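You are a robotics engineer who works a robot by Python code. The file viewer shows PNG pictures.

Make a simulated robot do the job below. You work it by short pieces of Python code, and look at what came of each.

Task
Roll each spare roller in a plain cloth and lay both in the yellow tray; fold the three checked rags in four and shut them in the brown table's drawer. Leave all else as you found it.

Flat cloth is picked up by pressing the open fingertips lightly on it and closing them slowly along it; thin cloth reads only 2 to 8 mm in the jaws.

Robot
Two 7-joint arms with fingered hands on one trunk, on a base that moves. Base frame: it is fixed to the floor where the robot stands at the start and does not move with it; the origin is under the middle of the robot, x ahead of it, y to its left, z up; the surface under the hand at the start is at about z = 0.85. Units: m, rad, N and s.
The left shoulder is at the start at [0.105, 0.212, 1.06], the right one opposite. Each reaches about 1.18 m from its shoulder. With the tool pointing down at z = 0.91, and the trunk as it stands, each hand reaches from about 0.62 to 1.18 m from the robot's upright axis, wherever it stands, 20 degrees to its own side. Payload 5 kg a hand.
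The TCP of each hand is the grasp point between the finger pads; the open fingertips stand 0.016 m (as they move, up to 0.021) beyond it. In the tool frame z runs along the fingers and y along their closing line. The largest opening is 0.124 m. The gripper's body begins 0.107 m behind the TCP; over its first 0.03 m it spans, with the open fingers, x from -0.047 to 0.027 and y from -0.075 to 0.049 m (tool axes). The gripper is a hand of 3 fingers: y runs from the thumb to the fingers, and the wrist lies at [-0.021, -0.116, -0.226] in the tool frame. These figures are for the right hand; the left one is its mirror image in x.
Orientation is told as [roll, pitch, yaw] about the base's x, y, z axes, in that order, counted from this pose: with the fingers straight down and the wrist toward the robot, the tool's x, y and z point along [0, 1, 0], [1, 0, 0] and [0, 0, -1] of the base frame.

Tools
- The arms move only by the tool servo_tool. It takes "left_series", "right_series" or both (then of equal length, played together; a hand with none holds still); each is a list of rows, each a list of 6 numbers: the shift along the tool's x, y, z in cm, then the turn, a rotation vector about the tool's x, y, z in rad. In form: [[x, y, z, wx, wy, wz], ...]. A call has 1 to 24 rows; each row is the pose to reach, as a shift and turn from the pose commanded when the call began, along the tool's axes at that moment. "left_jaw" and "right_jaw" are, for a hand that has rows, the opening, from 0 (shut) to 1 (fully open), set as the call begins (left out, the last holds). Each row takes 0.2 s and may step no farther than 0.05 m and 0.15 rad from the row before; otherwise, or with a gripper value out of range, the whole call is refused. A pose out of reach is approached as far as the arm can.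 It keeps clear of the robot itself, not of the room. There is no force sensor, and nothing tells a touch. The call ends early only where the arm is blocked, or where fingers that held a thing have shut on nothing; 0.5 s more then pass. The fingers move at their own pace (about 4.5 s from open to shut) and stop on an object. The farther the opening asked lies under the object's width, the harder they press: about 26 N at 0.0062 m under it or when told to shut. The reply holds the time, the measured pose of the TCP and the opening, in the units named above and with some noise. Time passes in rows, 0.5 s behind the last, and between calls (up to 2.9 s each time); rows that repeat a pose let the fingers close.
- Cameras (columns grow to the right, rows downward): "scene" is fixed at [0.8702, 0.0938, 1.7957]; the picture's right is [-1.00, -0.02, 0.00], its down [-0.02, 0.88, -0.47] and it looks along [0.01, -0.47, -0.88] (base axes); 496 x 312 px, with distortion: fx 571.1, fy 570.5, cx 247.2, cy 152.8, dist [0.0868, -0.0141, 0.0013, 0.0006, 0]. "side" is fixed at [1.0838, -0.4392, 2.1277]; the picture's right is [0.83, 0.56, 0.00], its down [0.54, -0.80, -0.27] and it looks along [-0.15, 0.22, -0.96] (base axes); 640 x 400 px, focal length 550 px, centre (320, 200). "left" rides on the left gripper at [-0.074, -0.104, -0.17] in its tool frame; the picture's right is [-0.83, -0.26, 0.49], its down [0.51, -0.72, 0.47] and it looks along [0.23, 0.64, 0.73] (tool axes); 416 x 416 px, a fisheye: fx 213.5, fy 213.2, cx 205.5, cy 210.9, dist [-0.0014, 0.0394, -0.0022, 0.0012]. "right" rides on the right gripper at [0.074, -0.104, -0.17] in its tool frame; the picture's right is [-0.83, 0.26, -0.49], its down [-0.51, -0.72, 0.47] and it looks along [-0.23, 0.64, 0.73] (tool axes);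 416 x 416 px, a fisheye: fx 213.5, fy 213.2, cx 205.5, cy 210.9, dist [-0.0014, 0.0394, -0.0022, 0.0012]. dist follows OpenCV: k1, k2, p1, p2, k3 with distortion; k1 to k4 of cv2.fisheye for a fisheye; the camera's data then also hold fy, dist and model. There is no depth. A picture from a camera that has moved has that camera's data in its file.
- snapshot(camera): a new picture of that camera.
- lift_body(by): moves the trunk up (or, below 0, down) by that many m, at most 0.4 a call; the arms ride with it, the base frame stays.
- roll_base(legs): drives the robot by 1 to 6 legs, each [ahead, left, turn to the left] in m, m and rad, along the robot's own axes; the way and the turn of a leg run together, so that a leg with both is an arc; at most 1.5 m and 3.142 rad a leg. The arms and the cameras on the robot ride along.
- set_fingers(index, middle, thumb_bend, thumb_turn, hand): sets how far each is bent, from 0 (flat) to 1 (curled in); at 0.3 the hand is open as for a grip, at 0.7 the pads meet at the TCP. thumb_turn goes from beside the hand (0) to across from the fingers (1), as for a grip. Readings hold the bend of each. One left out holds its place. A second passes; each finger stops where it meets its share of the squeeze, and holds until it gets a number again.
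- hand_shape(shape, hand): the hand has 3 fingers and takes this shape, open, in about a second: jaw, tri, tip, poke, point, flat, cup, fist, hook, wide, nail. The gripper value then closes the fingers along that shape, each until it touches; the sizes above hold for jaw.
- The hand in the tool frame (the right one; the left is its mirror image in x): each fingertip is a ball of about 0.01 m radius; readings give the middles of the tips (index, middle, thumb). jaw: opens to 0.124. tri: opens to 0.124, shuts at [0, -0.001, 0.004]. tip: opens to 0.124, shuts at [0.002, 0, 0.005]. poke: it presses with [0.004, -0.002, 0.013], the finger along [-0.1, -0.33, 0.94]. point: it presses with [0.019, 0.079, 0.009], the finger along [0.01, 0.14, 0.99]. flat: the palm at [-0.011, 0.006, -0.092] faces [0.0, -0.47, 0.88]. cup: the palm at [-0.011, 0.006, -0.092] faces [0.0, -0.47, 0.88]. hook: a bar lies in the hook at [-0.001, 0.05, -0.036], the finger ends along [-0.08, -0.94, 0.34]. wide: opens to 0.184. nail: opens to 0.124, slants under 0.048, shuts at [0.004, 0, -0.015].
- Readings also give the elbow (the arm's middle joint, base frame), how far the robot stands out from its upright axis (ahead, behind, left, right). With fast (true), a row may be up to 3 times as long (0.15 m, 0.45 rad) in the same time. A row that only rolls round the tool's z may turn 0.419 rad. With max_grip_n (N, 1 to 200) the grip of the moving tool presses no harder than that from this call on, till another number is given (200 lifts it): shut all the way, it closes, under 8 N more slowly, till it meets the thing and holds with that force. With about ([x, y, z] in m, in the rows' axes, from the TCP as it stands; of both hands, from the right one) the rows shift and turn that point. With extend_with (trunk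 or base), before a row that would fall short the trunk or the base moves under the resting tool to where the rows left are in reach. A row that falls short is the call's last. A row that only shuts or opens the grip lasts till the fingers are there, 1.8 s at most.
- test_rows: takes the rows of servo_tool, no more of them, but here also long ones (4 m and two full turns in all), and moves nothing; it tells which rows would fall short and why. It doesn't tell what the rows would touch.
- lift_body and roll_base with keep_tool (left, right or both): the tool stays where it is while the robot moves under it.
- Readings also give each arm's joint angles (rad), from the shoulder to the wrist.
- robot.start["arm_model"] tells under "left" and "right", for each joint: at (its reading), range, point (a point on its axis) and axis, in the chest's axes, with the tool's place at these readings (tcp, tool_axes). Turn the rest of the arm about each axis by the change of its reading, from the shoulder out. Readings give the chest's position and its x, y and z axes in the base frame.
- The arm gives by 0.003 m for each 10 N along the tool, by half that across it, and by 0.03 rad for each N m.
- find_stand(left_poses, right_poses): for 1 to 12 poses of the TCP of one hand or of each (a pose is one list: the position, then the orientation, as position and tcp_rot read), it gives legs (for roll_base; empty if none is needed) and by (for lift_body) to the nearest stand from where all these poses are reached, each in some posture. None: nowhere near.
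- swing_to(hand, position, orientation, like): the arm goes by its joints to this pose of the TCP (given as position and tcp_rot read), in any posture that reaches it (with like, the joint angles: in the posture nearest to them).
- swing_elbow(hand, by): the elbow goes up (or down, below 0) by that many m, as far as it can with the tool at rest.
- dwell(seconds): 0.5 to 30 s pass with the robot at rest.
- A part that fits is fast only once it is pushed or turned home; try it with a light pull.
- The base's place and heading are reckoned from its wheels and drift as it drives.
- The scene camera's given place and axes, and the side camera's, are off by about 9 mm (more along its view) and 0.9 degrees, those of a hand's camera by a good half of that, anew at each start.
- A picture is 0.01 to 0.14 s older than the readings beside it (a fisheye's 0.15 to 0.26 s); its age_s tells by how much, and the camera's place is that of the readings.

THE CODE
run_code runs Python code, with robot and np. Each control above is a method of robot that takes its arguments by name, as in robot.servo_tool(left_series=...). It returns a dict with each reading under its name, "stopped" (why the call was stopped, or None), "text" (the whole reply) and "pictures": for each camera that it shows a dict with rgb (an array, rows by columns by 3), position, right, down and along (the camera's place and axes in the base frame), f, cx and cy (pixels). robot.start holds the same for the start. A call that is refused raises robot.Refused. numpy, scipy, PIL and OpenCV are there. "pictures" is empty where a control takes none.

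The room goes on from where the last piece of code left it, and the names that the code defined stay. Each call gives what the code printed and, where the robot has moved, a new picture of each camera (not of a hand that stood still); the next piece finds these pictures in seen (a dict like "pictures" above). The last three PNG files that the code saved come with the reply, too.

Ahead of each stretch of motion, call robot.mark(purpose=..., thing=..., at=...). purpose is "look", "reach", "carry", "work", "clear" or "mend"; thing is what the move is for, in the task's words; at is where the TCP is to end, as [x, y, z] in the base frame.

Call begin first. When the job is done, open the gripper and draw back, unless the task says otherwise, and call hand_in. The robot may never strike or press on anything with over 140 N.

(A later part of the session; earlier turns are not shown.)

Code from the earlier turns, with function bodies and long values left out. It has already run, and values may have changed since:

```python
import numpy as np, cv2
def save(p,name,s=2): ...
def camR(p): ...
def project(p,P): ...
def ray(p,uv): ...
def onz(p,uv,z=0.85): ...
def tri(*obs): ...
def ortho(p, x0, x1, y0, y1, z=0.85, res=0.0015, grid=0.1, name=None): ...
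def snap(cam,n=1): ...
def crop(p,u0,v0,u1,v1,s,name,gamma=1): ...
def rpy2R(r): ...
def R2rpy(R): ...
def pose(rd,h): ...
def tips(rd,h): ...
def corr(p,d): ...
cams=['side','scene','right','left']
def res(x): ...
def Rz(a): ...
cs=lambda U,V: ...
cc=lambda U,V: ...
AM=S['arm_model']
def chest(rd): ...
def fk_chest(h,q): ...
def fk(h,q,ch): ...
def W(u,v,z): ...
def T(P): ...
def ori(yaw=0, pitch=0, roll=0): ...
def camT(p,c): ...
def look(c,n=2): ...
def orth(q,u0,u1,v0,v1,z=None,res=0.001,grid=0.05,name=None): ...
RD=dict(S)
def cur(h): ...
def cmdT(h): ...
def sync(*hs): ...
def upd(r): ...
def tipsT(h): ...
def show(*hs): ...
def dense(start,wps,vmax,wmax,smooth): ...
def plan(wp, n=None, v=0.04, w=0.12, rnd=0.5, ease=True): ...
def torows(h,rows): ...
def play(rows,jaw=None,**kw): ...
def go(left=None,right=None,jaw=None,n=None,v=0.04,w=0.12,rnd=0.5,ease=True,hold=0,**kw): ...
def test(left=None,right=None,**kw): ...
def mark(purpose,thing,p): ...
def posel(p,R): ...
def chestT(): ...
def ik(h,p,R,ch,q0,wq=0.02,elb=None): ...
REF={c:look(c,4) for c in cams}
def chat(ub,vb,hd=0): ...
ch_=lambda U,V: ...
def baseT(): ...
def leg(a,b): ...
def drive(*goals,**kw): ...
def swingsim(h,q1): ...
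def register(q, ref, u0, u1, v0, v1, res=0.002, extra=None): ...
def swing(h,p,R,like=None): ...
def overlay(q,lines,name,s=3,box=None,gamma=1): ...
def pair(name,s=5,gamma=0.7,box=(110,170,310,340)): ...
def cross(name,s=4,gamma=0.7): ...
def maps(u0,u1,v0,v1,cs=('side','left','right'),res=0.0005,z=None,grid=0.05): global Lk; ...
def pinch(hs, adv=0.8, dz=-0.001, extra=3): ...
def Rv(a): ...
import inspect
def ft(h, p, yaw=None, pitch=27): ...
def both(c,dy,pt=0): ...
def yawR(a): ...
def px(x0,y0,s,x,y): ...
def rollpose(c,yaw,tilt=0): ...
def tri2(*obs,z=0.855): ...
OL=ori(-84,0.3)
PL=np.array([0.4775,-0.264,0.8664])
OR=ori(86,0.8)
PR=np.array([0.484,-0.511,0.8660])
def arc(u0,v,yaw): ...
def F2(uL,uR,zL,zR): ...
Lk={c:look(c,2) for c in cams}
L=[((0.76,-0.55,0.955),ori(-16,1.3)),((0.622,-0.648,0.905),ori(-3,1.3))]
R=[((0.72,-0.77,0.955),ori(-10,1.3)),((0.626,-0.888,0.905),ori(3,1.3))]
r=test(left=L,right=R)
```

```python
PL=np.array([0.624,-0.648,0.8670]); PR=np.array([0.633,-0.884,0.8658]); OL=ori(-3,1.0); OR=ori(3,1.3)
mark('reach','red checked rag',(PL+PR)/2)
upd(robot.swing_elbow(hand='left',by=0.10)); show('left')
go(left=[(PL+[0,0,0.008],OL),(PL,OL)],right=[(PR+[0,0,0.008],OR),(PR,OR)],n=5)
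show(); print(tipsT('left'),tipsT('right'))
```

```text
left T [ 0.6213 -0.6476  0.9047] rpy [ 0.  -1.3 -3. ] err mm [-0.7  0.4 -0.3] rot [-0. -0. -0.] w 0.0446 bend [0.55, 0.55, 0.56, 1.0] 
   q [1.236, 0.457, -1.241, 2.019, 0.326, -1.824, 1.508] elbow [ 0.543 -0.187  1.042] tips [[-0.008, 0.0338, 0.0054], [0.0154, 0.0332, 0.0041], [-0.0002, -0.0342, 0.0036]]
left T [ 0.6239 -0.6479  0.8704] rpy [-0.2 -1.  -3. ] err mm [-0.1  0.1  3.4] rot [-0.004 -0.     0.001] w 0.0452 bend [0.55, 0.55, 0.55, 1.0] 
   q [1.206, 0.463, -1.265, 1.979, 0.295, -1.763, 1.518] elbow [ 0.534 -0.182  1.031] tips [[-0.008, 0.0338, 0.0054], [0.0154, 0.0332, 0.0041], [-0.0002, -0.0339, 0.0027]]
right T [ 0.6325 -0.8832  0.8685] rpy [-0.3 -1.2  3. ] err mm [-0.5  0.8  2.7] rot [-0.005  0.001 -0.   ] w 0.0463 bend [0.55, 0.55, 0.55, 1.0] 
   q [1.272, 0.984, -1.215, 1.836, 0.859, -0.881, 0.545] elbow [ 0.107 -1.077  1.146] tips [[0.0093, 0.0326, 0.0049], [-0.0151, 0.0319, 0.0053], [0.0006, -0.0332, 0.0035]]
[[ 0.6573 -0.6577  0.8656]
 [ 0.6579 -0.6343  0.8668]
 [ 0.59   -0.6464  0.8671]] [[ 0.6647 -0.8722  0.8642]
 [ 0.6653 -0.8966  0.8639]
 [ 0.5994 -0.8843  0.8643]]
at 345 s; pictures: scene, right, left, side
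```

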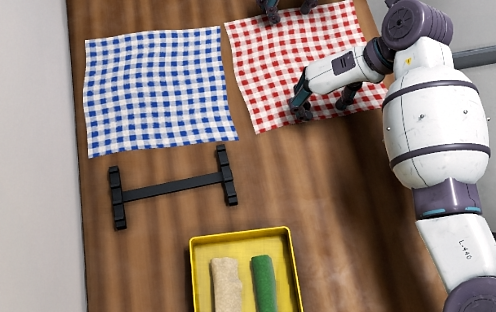

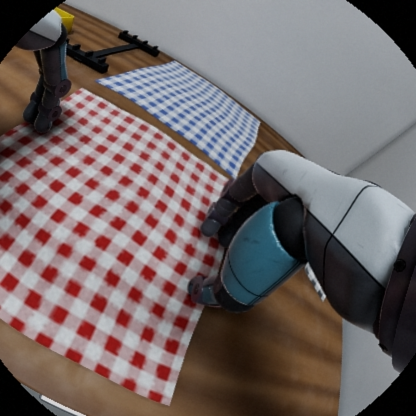

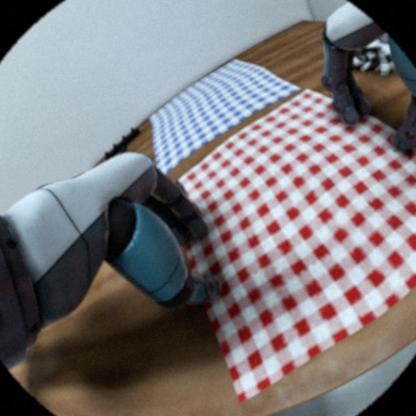

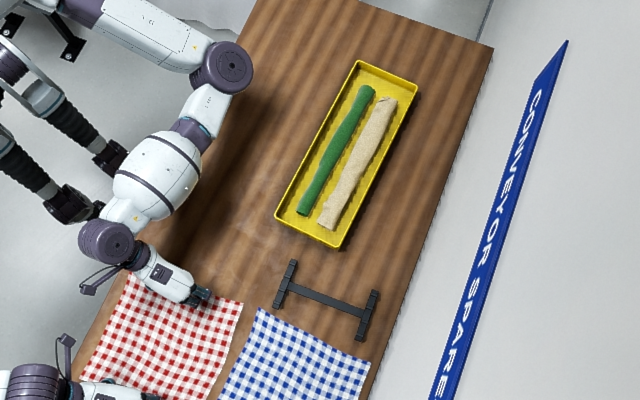

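```python
mark('work','red checked rag',(0.628,-0.766,0.90))
go(left=[(PL+[0,0,0.0005],OL)],right=[(PR,OR)],n=8,ease=False,jaw=0.0)
show()
maps(0.44,0.84,-1.0,-0.55,z=0.853,cs=('scene','left','right'),res=0.0005)
```

```text
left T [ 0.6234 -0.6481  0.8712] rpy [-0.4 -1.3 -3. ] err mm [-0.6 -0.1  3.7] rot [-0.007 -0.005 -0.   ] w 0.0 bend [0.7, 0.72, 0.69, 1.0] 
   q [1.206, 0.463, -1.267, 1.981, 0.291, -1.763, 1.52] elbow [ 0.534 -0.182  1.031] tips [[-0.0085, 0.0024, 0.0048], [0.0155, 0.0014, 0.0025], [0.001, -0.0116, 0.0033]]
right T [ 0.6328 -0.883   0.8692] rpy [-0.2 -1.4  3. ] err mm [-0.2  1.   3.4] rot [-0.004 -0.002 -0.   ] w 0.0 bend [0.7, 0.72, 0.7, 1.0] 
   q [1.272, 0.984, -1.213, 1.838, 0.859, -0.878, 0.546] elbow [ 0.107 -1.077  1.146] tips [[0.0119, 0.0051, 0.0061], [-0.0154, -0.0016, 0.0034], [0.0011, -0.0095, 0.0035]]
at 350 s; pictures: scene, right, left, side, o0.png, o1.png, o2.png
```

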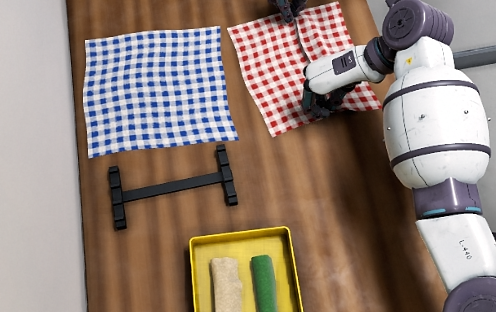

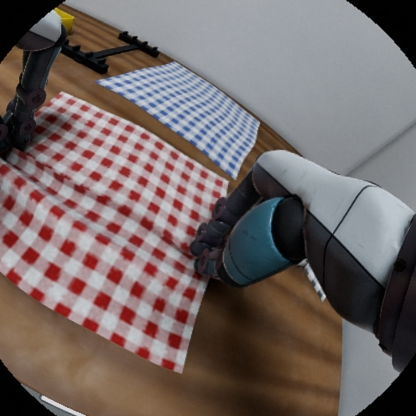

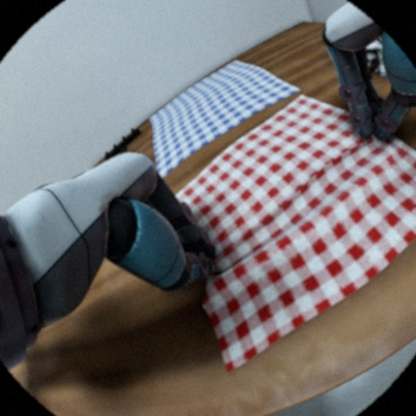

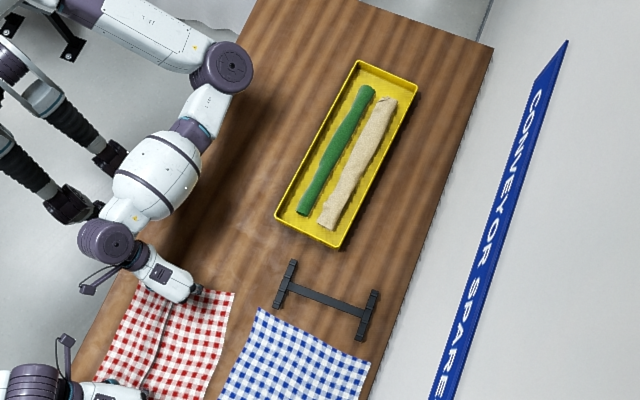

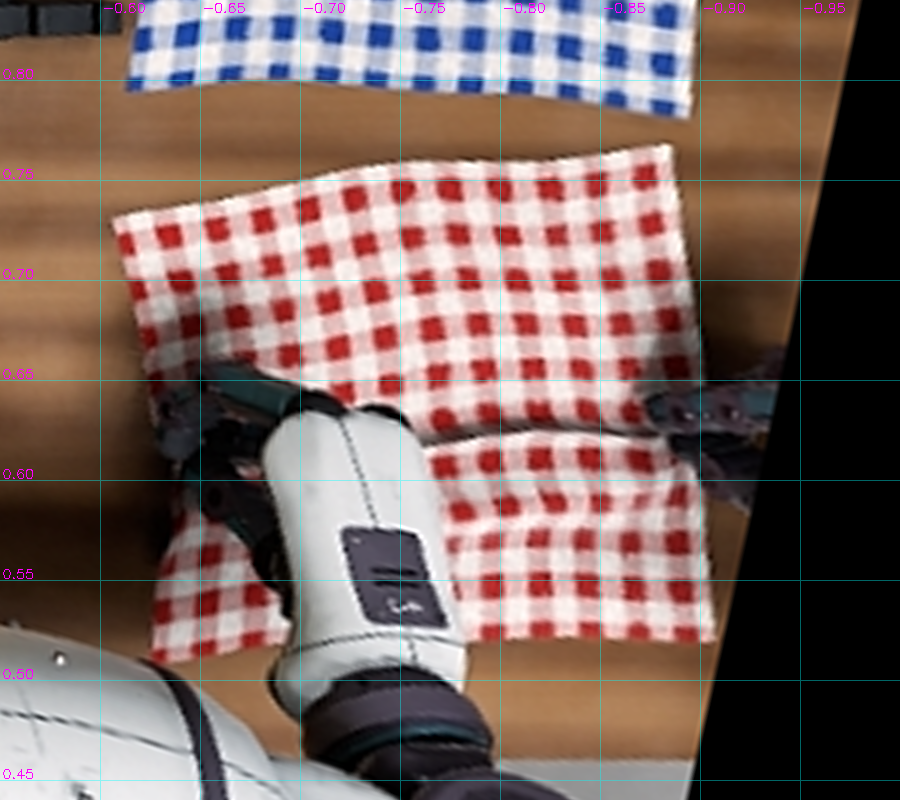

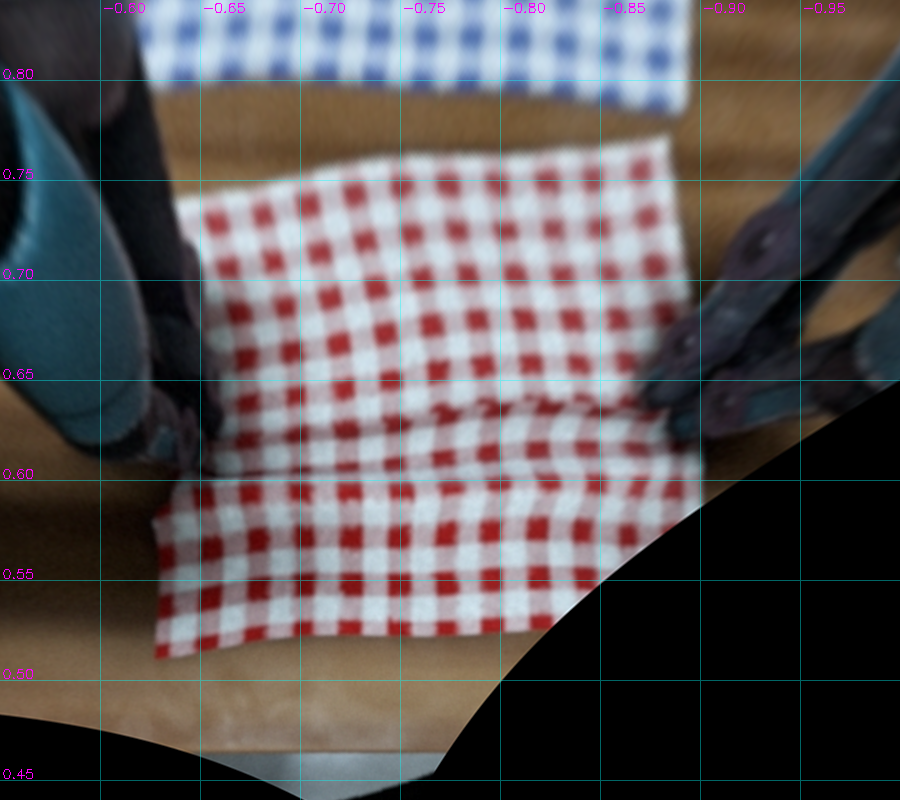

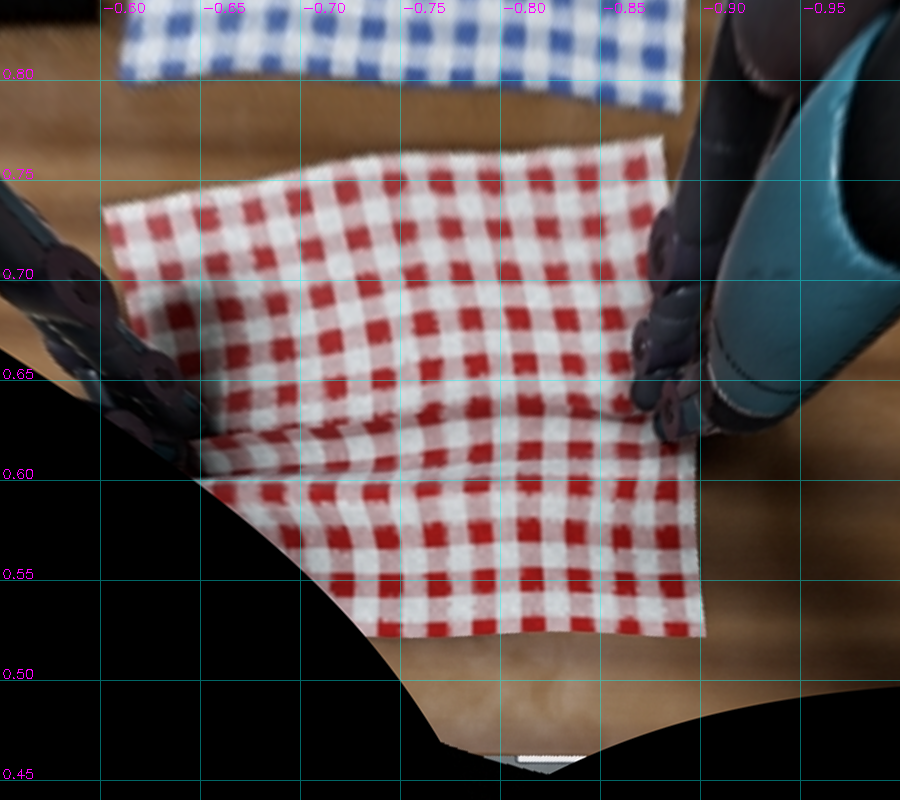

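```python
mark('mend','red checked rag',PR)
go(right=[(PR+[0.0,0,0.0015],ori(3,2.5))],n=1,jaw=0.034)
go(right=[(PR+[0.018,0.001,0.0018],ori(3,3.0))],n=3,ease=False)
show('right'); print(tipsT('right'))
go(right=[(PR+[0.018,0.001,-0.0008],ori(3,-0.5))],n=2)
show('right'); print(tipsT('right'))
go(right=[(PR+[0.002,0.0,-0.0005],ori(3,-0.5))],n=6,ease=False,hold=1,jaw=0.0)
show('right')
maps(0.44,0.84,-1.0,-0.55,z=0.853,cs=('scene','left'),res=0.0005)
```

```text
right T [ 0.6507 -0.8826  0.8702] rpy [-0.1 -2.6  2.9] err mm [-0.3  0.4  2.6] rot [-0.002  0.007 -0.002] w 0.0353 bend [0.59, 0.59, 0.58, 1.0] 
   q [1.274, 0.958, -1.206, 1.803, 0.852, -0.862, 0.539] elbow [ 0.118 -1.072  1.141] tips [[0.0076, 0.0269, 0.005], [-0.0143, 0.0266, 0.0047], [0.0, -0.0302, 0.0043]]
[[ 0.6774 -0.8737  0.8664]
 [ 0.6782 -0.8956  0.8667]
 [ 0.6208 -0.8841  0.8645]]
right T [ 0.6508 -0.8822  0.8684] rpy [-0.2  0.6  2.8] err mm [-0.2  0.8  3.4] rot [-0.003  0.001 -0.003] w 0.032 bend [0.59, 0.59, 0.6, 1.0] 
   q [1.3, 0.937, -1.216, 1.778, 0.899, -0.92, 0.51] elbow [ 0.13  -1.07   1.143] tips [[0.0079, 0.0261, 0.0053], [-0.0143, 0.0266, 0.0047], [0.0003, -0.0266, 0.0036]]
[[ 0.6765 -0.8731  0.8628]
 [ 0.6781 -0.8952  0.8635]
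 [ 0.6242 -0.8832  0.8651]]
right T [ 0.6353 -0.8828  0.8696] rpy [-0.2  0.5  2.9] err mm [0.3 1.2 4.3] rot [-0.004  0.    -0.001] w 0.0 bend [0.67, 0.71, 0.7, 1.0] 
   q [1.283, 0.967, -1.21, 1.819, 0.888, -0.916, 0.524] elbow [ 0.115 -1.075  1.145] tips [[0.0095, 0.0062, 0.0068], [-0.0158, 0.0036, 0.007], [-0.0002, -0.0125, 0.0048]]
at 355 s; pictures: scene, side, o0.png, o1.png
```

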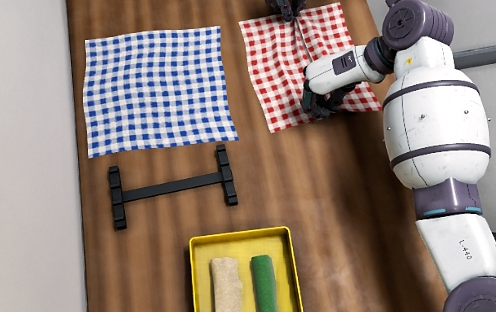

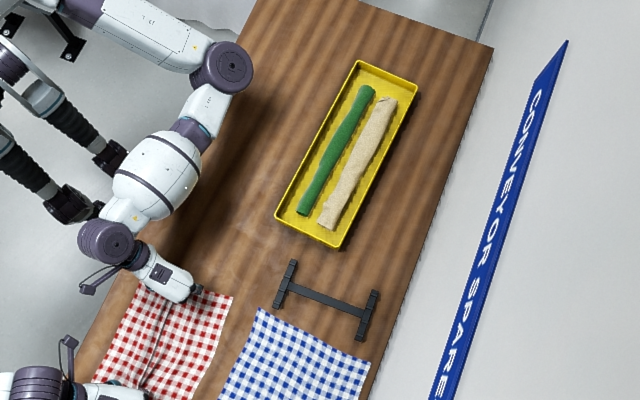

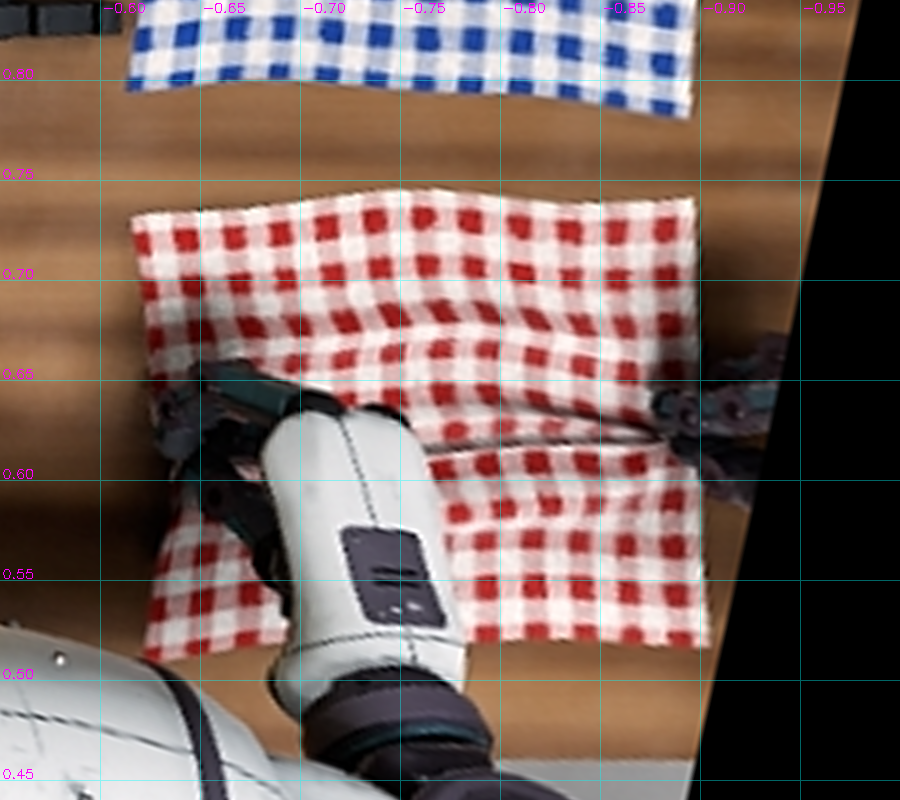

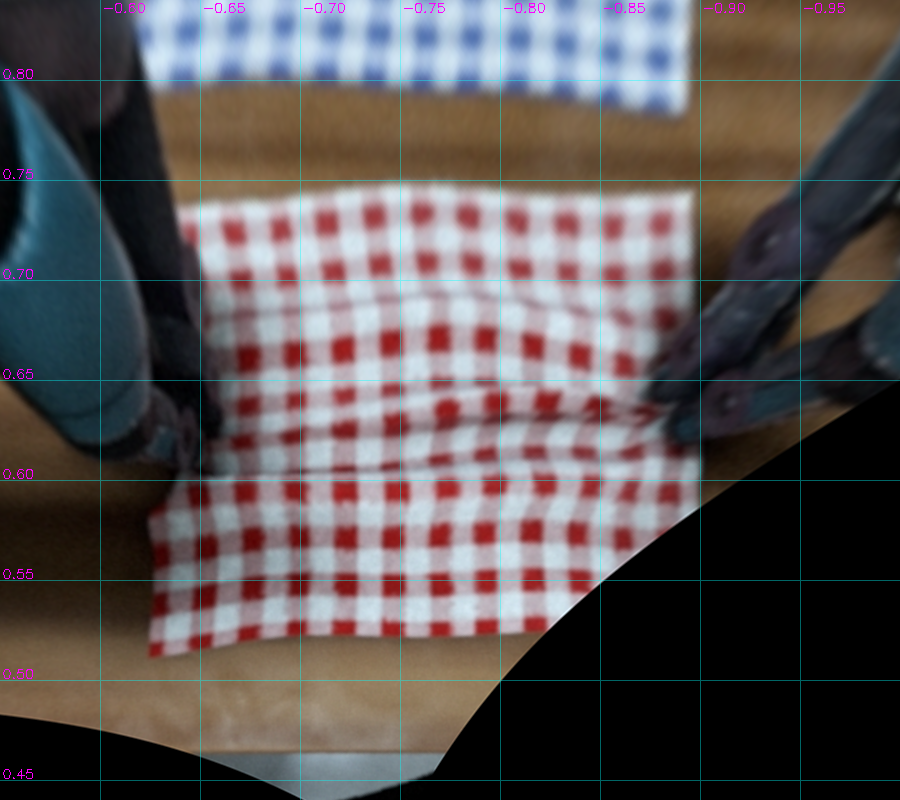

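```python
mark('work','red checked rag',(0.665,-0.766,1.005))
go(left=[((0.626,-0.646,0.90),ori(-3,1)),((0.655,-0.644,0.985),ori(-3,4)),((0.668,-0.644,1.008),ori(-3,6))],right=[((0.634,-0.886,0.899),ori(3,1)),((0.656,-0.888,0.984),ori(3,4)),((0.668,-0.888,1.007),ori(3,6))],v=0.025)
show()
Lk={c:look(c,2) for c in cams}
save(Lk['right'],'a.png',2); save(Lk['left'],'b.png',2); crop(Lk['scene'],200,0,420,150,4,'c.png')
```

```text
left T [ 0.6683 -0.644   1.0095] rpy [-0.1 -6.2 -3.1] err mm [ 0.3 -0.   1.5] rot [-0.002 -0.003 -0.002] w 0.0 bend [0.71, 0.72, 0.7, 1.0] 
   q [1.367, 0.468, -1.166, 2.04, 0.384, -1.89, 1.433] elbow [ 0.574 -0.192  1.093] tips [[-0.0084, -0.0001, 0.0044], [0.0163, 0.0018, 0.0028], [0.0029, -0.0087, 0.0036]]
right T [ 0.6683 -0.8863  1.0085] rpy [ 0.1 -6.1  3. ] err mm [0.3 1.7 1.5] rot [ 0.002 -0.001  0.   ] w 0.0 bend [0.7, 0.71, 0.7, 1.0] 
   q [1.424, 0.995, -1.136, 1.885, 0.984, -0.983, 0.515] elbow [ 0.123 -1.087  1.189] tips [[0.0102, 0.003, 0.0054], [-0.0159, 0.0018, 0.005], [-0.0011, -0.012, 0.0056]]
at 358 s; pictures: scene, right, left, side, a.png, b.png, c.png
```

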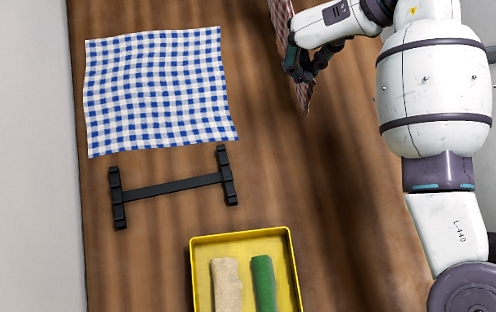

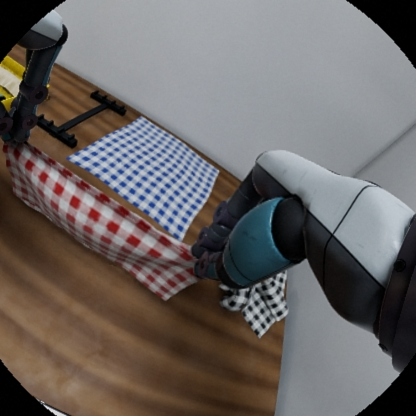

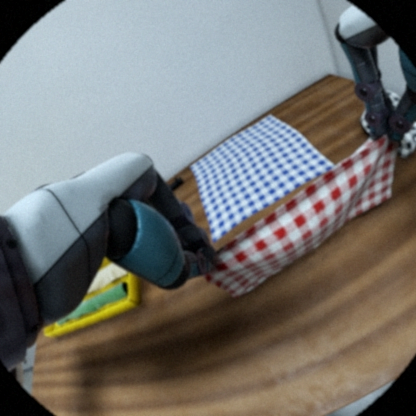

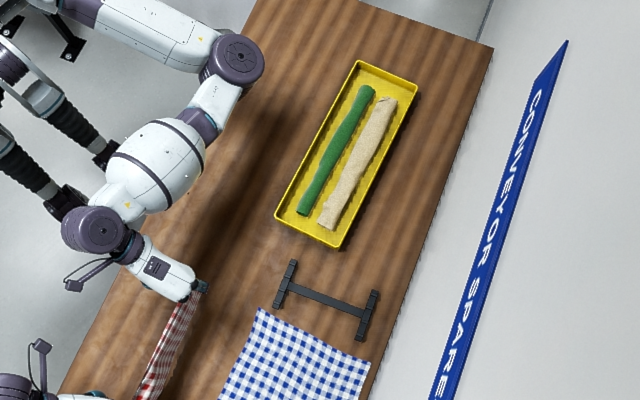

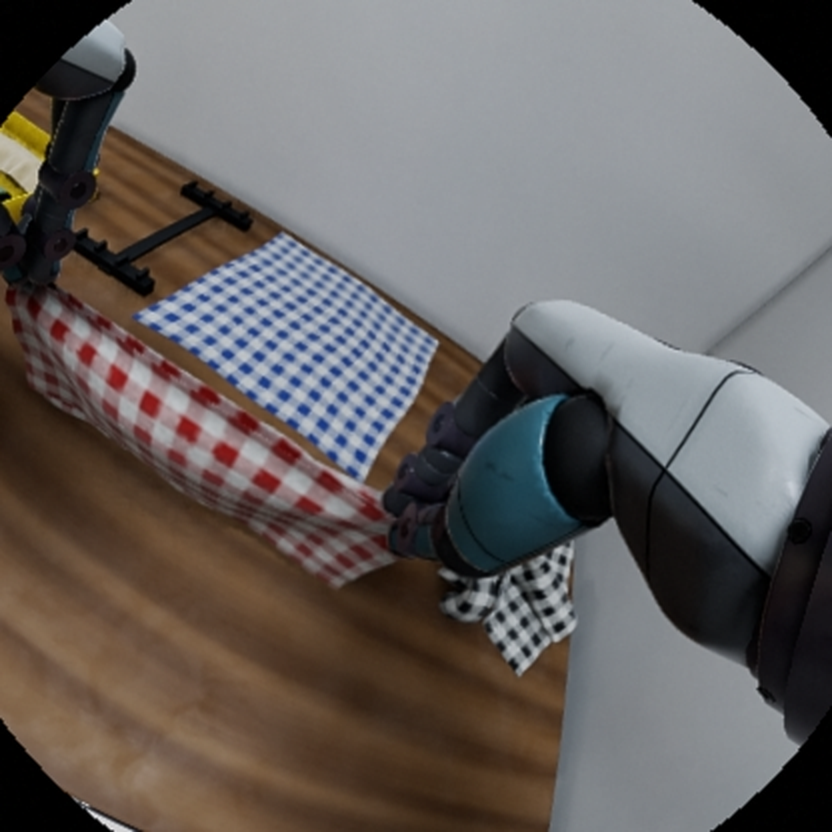

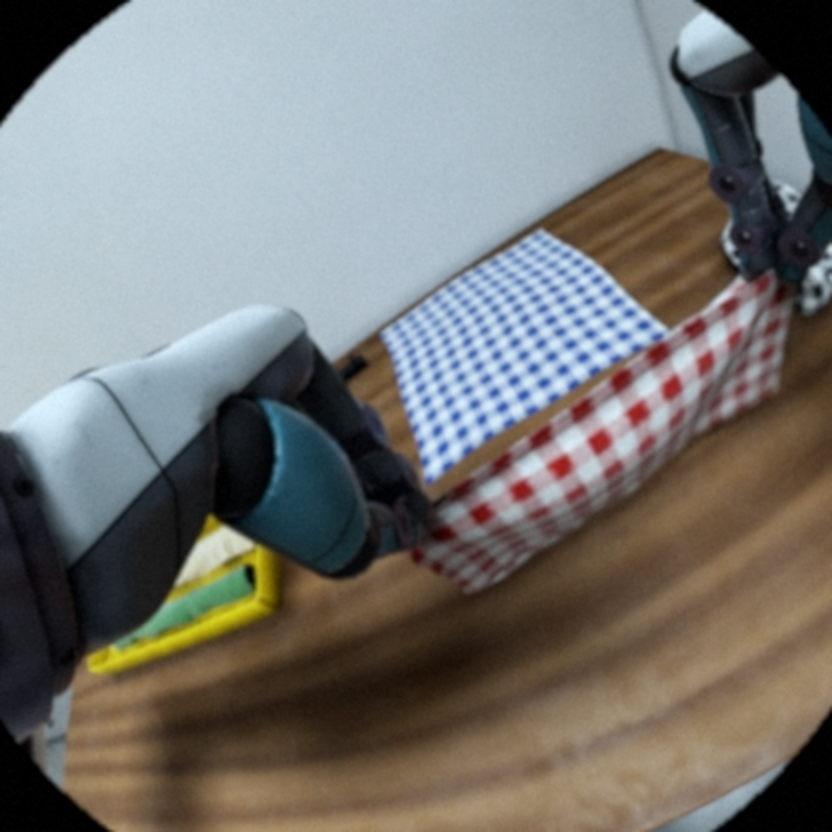

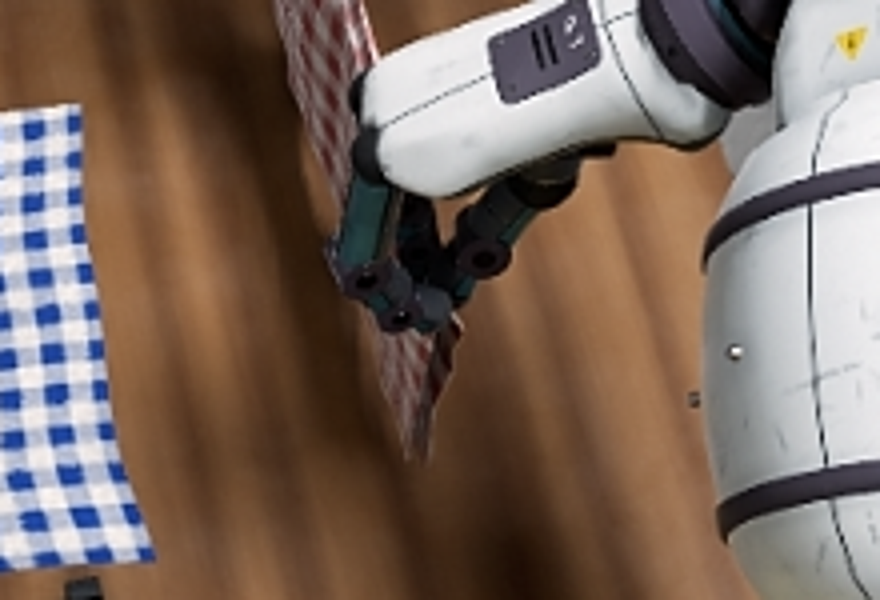

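```python
def P2(u,z,pt,vl=-0.644,vr=-0.888): return ((u,vl,z+0.001),ori(-3,pt)),((u,vr,z),ori(3,pt))
w=[P2(0.645,0.985,10),P2(0.575,0.925,22),P2(0.515,0.885,30),P2(0.505,0.879,30)]
r=test(left=[a[0] for a in w],right=[a[1] for a in w],v=0.022)
assert 'fall short' not in r['text']
mark('work','red checked rag',(0.505,-0.766,0.879))
go(left=[a[0] for a in w],right=[a[1] for a in w],v=0.022,rnd=0.4)
show()
mark('clear','red checked rag',(0.47,-0.766,0.92))
w=P2(0.503,0.879,30); go(left=[w[0]],right=[w[1]],n=4,jaw=0.026)
w=[P2(0.482,0.893,30),P2(0.47,0.925,25)]; go(left=[a[0] for a in w],right=[a[1] for a in w],n=5)
maps(0.42,0.78,-1.0,-0.55,z=0.855,cs=('scene','left','right'),res=0.0005)
```

```text
11 rows: every row is in reach
left fingertips at the last pose, as now bent (base frame): [[0.631, -0.53, 0.877], [0.629, -0.507, 0.879], [0.622, -0.521, 0.873]]
right fingertips at the last pose, as now bent (base frame): [[0.681, -0.751, 0.877], [0.687, -0.776, 0.877], [0.671, -0.765, 0.87]]
left T [ 0.5049 -0.6438  0.8808] rpy [ -0.1 -29.8  -2.8] err mm [-0.1  0.2  0.8] rot [-0.002  0.004  0.003] w 0.0 bend [0.71, 0.72, 0.7, 1.0] 
   q [0.991, 0.358, -1.496, 2.166, -0.532, -2.012, 1.503] elbow [ 0.458 -0.207  0.946] tips [[-0.0084, -0.0001, 0.0044], [0.0162, 0.0015, 0.0047], [0.0029, -0.0087, 0.0036]]
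right T [ 0.5054 -0.8861  0.8801] rpy [  0.1 -30.    3.1] err mm [0.4 1.9 1.1] rot [ 0.001 -0.     0.002] w 0.0 bend [0.7, 0.71, 0.7, 1.0] 
   q [0.543, 1.286, -0.785, 2.159, -0.222, -0.407, 1.365] elbow [-0.091 -1.082  1.162] tips [[0.0102, 0.003, 0.0054], [-0.0159, 0.0018, 0.005], [-0.0011, -0.012, 0.0056]]
at 365 s; pictures: scene, right, left, side, o0.png, o1.png, o2.png
```

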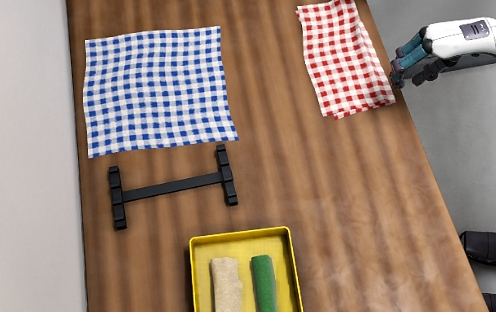

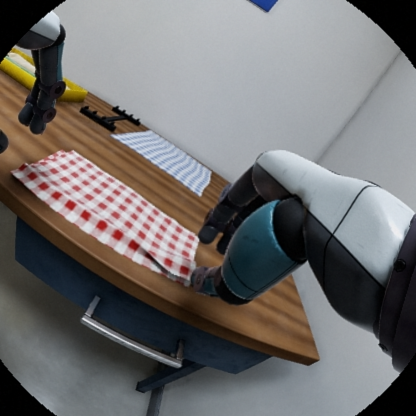

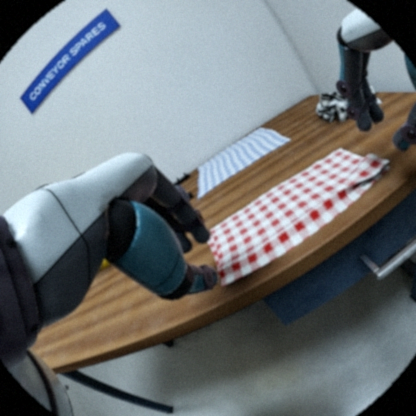

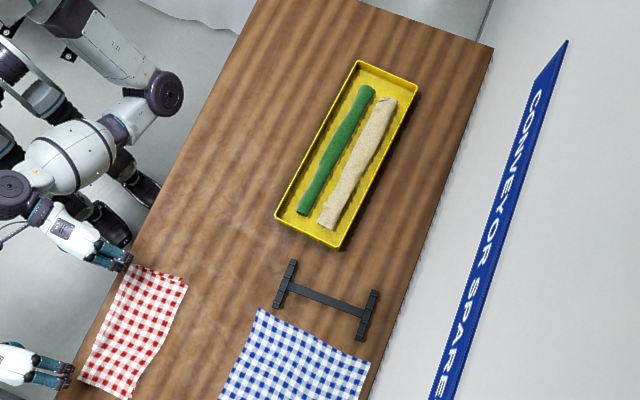

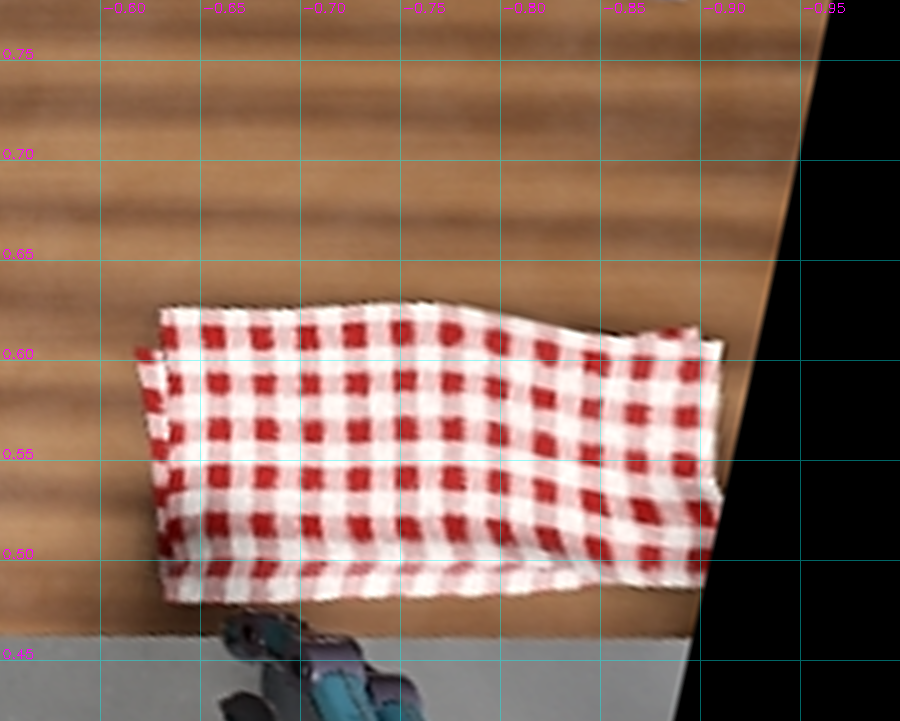

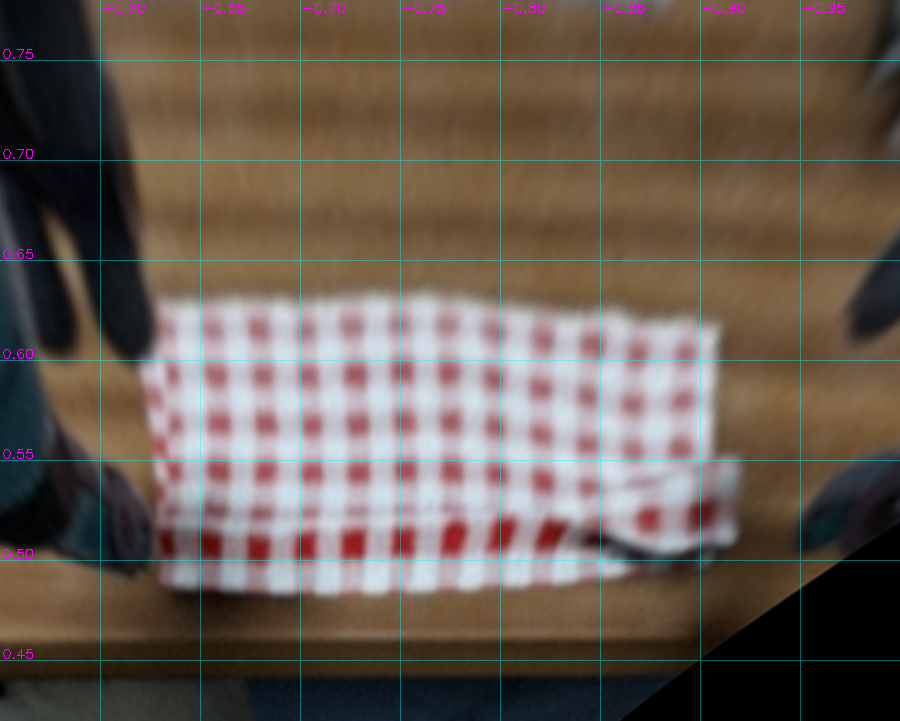

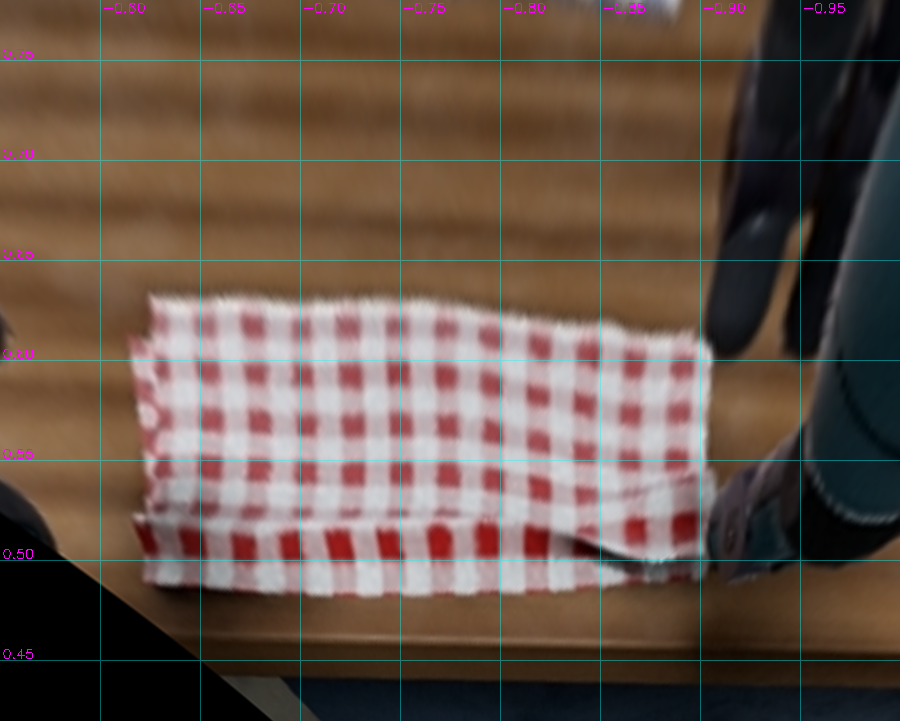

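```python
show()
Lk={c:look(c,4) for c in cams}
crop(Lk['right'],0,200,330,416,3.5,'a.png',0.6); crop(Lk['left'],220,170,416,366,5,'b.png',0.6)
```

```text
left T [ 0.4698 -0.6432  0.9263] rpy [  0.1 -24.9  -2.9] err mm [-0.2  0.8  0.3] rot [0.002 0.001 0.003] w 0.0236 bend [0.61, 0.61, 0.63, 1.0] 
   q [0.689, 0.222, -1.187, 2.269, -0.735, -1.953, 1.108] elbow [ 0.337 -0.228  0.87 ] tips [[-0.0076, 0.0228, 0.0051], [0.0161, 0.0233, 0.0052], [-0.0002, -0.0234, 0.0043]]
right T [ 0.4698 -0.8873  0.9261] rpy [ -0.  -24.9   2.9] err mm [-0.2  0.7  1.1] rot [-0.     0.002 -0.002] w 0.0266 bend [0.61, 0.62, 0.61, 1.0] 
   q [0.616, 1.435, -0.82, 2.283, 0.012, -0.466, 1.271] elbow [-0.106 -1.098  1.231] tips [[0.008, 0.0229, 0.0058], [-0.0158, 0.0221, 0.0056], [0.0006, -0.0243, 0.003]]
at 365 s; pictures: a.png, b.png
```

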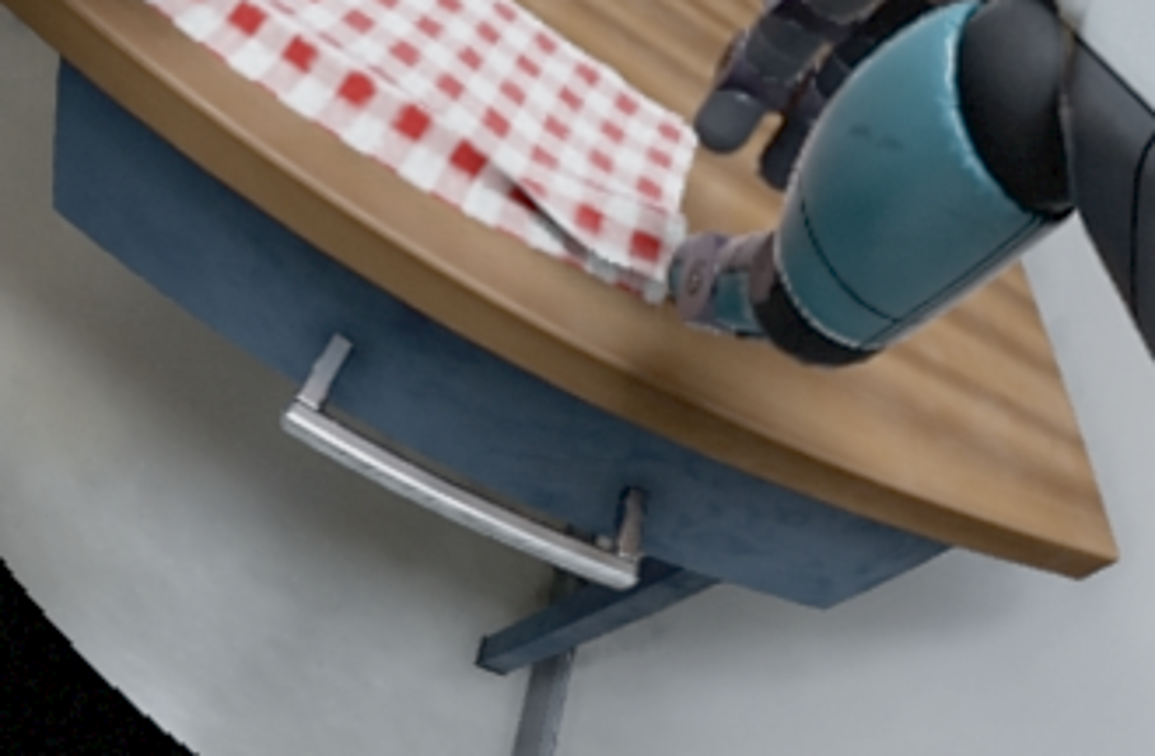

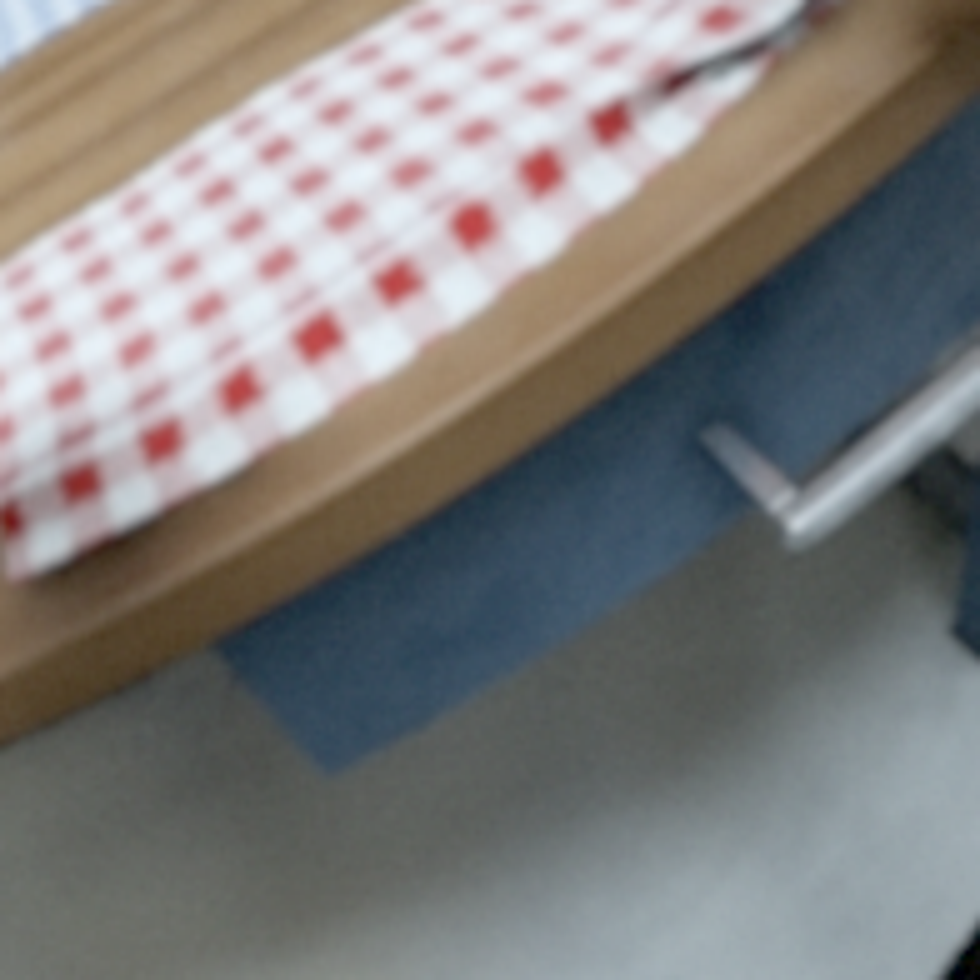

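```python
def cr(x,y): return (Lk['right'],px(0,200,3.5,x,y))
def cl(x,y): return (Lk['left'],px(220,170,5,x,y))
def onu(o_,u):
    o,d=ray(*o_); return o+d*(u-o[0])/d[0]
hl=tri(cr(287,420),cl(793,535)); pb=tri(cr(340,342),cl(712,432)); ll=tri(cr(53,205),cl(330,773)); print(hl,pb,ll)
uf=pb[0][0]
print('handle right end',onu(cr(634,576),hl[0][0]),'post R',onu(cr(633,492),uf),'lower right',onu(cr(826,607),uf),'upper right',onu(cr(950,547),uf),'upper left',onu(cr(60,58),uf))
print('table corner top',onu(cr(1116,560),0.462),'bottom',onu(cr(1080,577),0.462))
```

```text
(array([ 0.4266, -0.8065,  0.7748]), [0.0022, 0.0022]) (array([ 0.4652, -0.8091,  0.7782]), [0.0021, 0.0021]) (array([ 0.4634, -0.6675,  0.736 ]), [0.0005, 0.0005])
handle right end [ 0.4266 -0.9494  0.7724] post R [ 0.4652 -0.9438  0.7703] lower right [ 0.4652 -1.0894  0.7207] upper right [ 0.4652 -1.09    0.8112] upper left [ 0.4652 -0.6674  0.822 ]
table corner top [ 0.462  -1.1855  0.8412] bottom [ 0.462  -1.1829  0.8192]
at 365 s; pictures: none, as the robot has not moved
```

```python
mark('reach','blue checked rag',(0.933,-0.766,0.90))
upd(robot.swing_elbow(hand='left',by=0.2)); show('left')
L=[((0.62,-0.645,0.965),ori(-5,14)),((0.85,-0.648,0.955),ori(-6,4)),((0.94,-0.649,0.905),ori(-5,1.0))]
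R=[((0.62,-0.886,0.965),ori(2,14)),((0.84,-0.884,0.955),ori(0,4)),((0.9275,-0.883,0.905),ori(-1,0.6))]
r=test(left=L,right=R)
assert 'fall short' not in r['text'] and T(RD['left_elbow'])[2]>1.0
go(left=[L[0]],right=[R[0]],jaw=0.042,n=5); show()
Lk={c:look(c,3) for c in cams}; B1={c:Lk[c] for c in('left','right')}
assert T(RD['left_elbow'])[2]>1.0
go(left=L[1:],right=R[1:])
show()
maps(0.6,1.12,-1.25,-0.55,z=0.853,cs=('left','right'),res=0.0007)
orth(B1['right'],0.6,1.0,-1.25,-0.9,z=0.86,res=0.0004,name='o2.png')
```

```text
left T [ 0.4696 -0.6435  0.9266] rpy [  0. -25.  -3.] err mm [-0.4  0.5  0.6] rot [ 0.  0. -0.] w 0.0236 bend [0.61, 0.61, 0.63, 1.0] 
   q [0.77, 0.251, -1.255, 2.269, -0.672, -2.011, 1.185] elbow [ 0.371 -0.226  0.887] tips [[-0.0076, 0.0228, 0.0051], [0.0161, 0.0233, 0.0052], [-0.0002, -0.0234, 0.0043]]
14 rows: every row is in reach
left fingertips at the last pose, as now bent (base frame): [[1.079, -0.443, 0.901], [1.076, -0.419, 0.901], [1.031, -0.44, 0.901]]
right fingertips at the last pose, as now bent (base frame): [[1.112, -0.657, 0.901], [1.116, -0.681, 0.901], [1.068, -0.674, 0.903]]
Traceback (most recent call last):
  File "code109", line 6, in <module>
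    assert 'fall short' not in r['text'] and T(RD['left_elbow'])[2]>1.0
           ^^^^^^^^^^^^^^^^^^^^^^^^^^^^^^^^^^^^^^^^^^^^^^^^^^^^^^^^^^^^
AssertionError
at 366 s; pictures: scene, side
```

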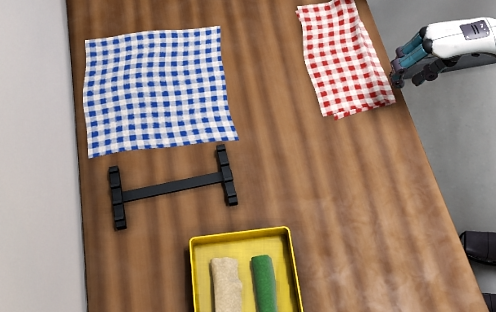

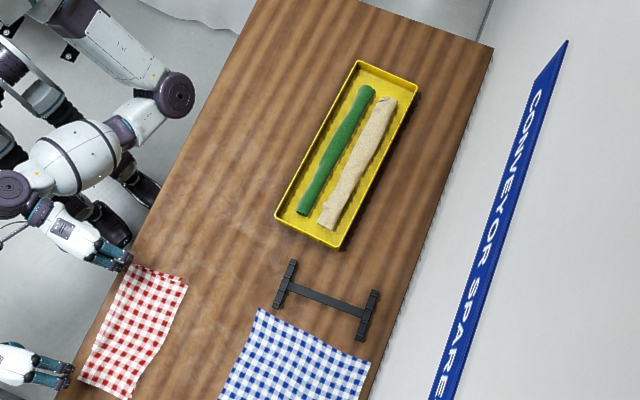

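```python
q0=np.array(RD['left_joint angles'])
for tgt,Rt in(((0.94,-0.649,0.925),ori(-5,1.0)),):
  for elb in(1.10,1.16,1.22):
    q,e,pts=ik('left',np.array(tgt),Rt,chestT(),[1.5,0.3,-1.3,1.2,0.4,-1.3,1.3],elb=elb); print(elb,q.round(2),e,pts[3].round(3))
    for s in np.linspace(0,1,9):
        p,R,pt,_=fk('left',q0+s*(q-q0),chestT()); print('   ',p.round(3),pt[3].round(3),pt[5].round(3))
```

```text
1.1 [ 1.39  0.35 -1.01  1.24  0.44 -1.34  0.99] 7.193222625931302e-07 [ 0.579 -0.251  1.1  ]
    [ 0.469 -0.644  0.927] [ 0.371 -0.227  0.887] [ 0.27  -0.612  1.082]
    [ 0.523 -0.666  0.902] [ 0.404 -0.233  0.906] [ 0.328 -0.64   1.063]
    [ 0.581 -0.68   0.881] [ 0.435 -0.237  0.928] [ 0.393 -0.661  1.05 ]
    [ 0.643 -0.687  0.866] [ 0.465 -0.242  0.951] [ 0.463 -0.675  1.046]
    [ 0.705 -0.687  0.859] [ 0.492 -0.245  0.978] [ 0.537 -0.68   1.05 ]
    [ 0.767 -0.682  0.861] [ 0.517 -0.248  1.006] [ 0.612 -0.677  1.063]
    [ 0.827 -0.673  0.873] [ 0.54  -0.25   1.036] [ 0.686 -0.665  1.084]
    [ 0.885 -0.662  0.894] [ 0.561 -0.251  1.067] [ 0.757 -0.645  1.113]
    [ 0.94  -0.649  0.925] [ 0.579 -0.251  1.1  ] [ 0.823 -0.617  1.148]
1.16 [ 1.55  0.41 -1.3   1.24  0.62 -1.26  1.14] 1.86881571794109e-07 [ 0.603 -0.233  1.16 ]
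    [ 0.469 -0.644  0.927] [ 0.371 -0.227  0.887] [ 0.27  -0.612  1.082]
    [ 0.515 -0.672  0.896] [ 0.411 -0.232  0.911] [ 0.322 -0.64   1.058]
    [ 0.568 -0.69   0.869] [ 0.449 -0.235  0.938] [ 0.382 -0.661  1.04 ]
    [ 0.625 -0.699  0.849] [ 0.483 -0.238  0.969] [ 0.449 -0.675  1.031]
    [ 0.687 -0.698  0.838] [ 0.515 -0.239  1.002] [ 0.522 -0.681  1.031]
    [ 0.75  -0.691  0.839] [ 0.543 -0.24   1.039] [ 0.599 -0.679  1.043]
    [ 0.814 -0.68   0.853] [ 0.567 -0.239  1.078] [ 0.676 -0.668  1.067]
    [ 0.878 -0.666  0.882] [ 0.587 -0.236  1.118] [ 0.752 -0.647  1.102]
    [ 0.94  -0.649  0.925] [ 0.603 -0.233  1.16 ] [ 0.823 -0.617  1.148]
1.22 [ 1.71  0.43 -1.58  1.24  0.79 -1.15  1.27] 5.205881205538744e-07 [ 0.619 -0.23   1.22 ]
    [ 0.469 -0.644  0.927] [ 0.371 -0.227  0.887] [ 0.27  -0.612  1.082]
    [ 0.507 -0.681  0.893] [ 0.418 -0.233  0.915] [ 0.315 -0.641  1.055]
    [ 0.552 -0.704  0.861] [ 0.461 -0.238  0.948] [ 0.369 -0.663  1.033]
    [ 0.605 -0.714  0.835] [ 0.5   -0.241  0.986] [ 0.433 -0.678  1.019]
    [ 0.665 -0.712  0.819] [ 0.534 -0.243  1.027] [ 0.506 -0.685  1.016]
    [ 0.73  -0.703  0.819] [ 0.564 -0.243  1.072] [ 0.584 -0.683  1.026]
    [ 0.799 -0.688  0.835] [ 0.588 -0.24   1.12 ] [ 0.666 -0.671  1.051]
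    [ 0.869 -0.669  0.87 ] [ 0.606 -0.236  1.169] [ 0.747 -0.65   1.092]
    [ 0.94  -0.649  0.925] [ 0.619 -0.23   1.22 ] [ 0.823 -0.617  1.148]
at 366 s; pictures: none, as the robot has not moved
```

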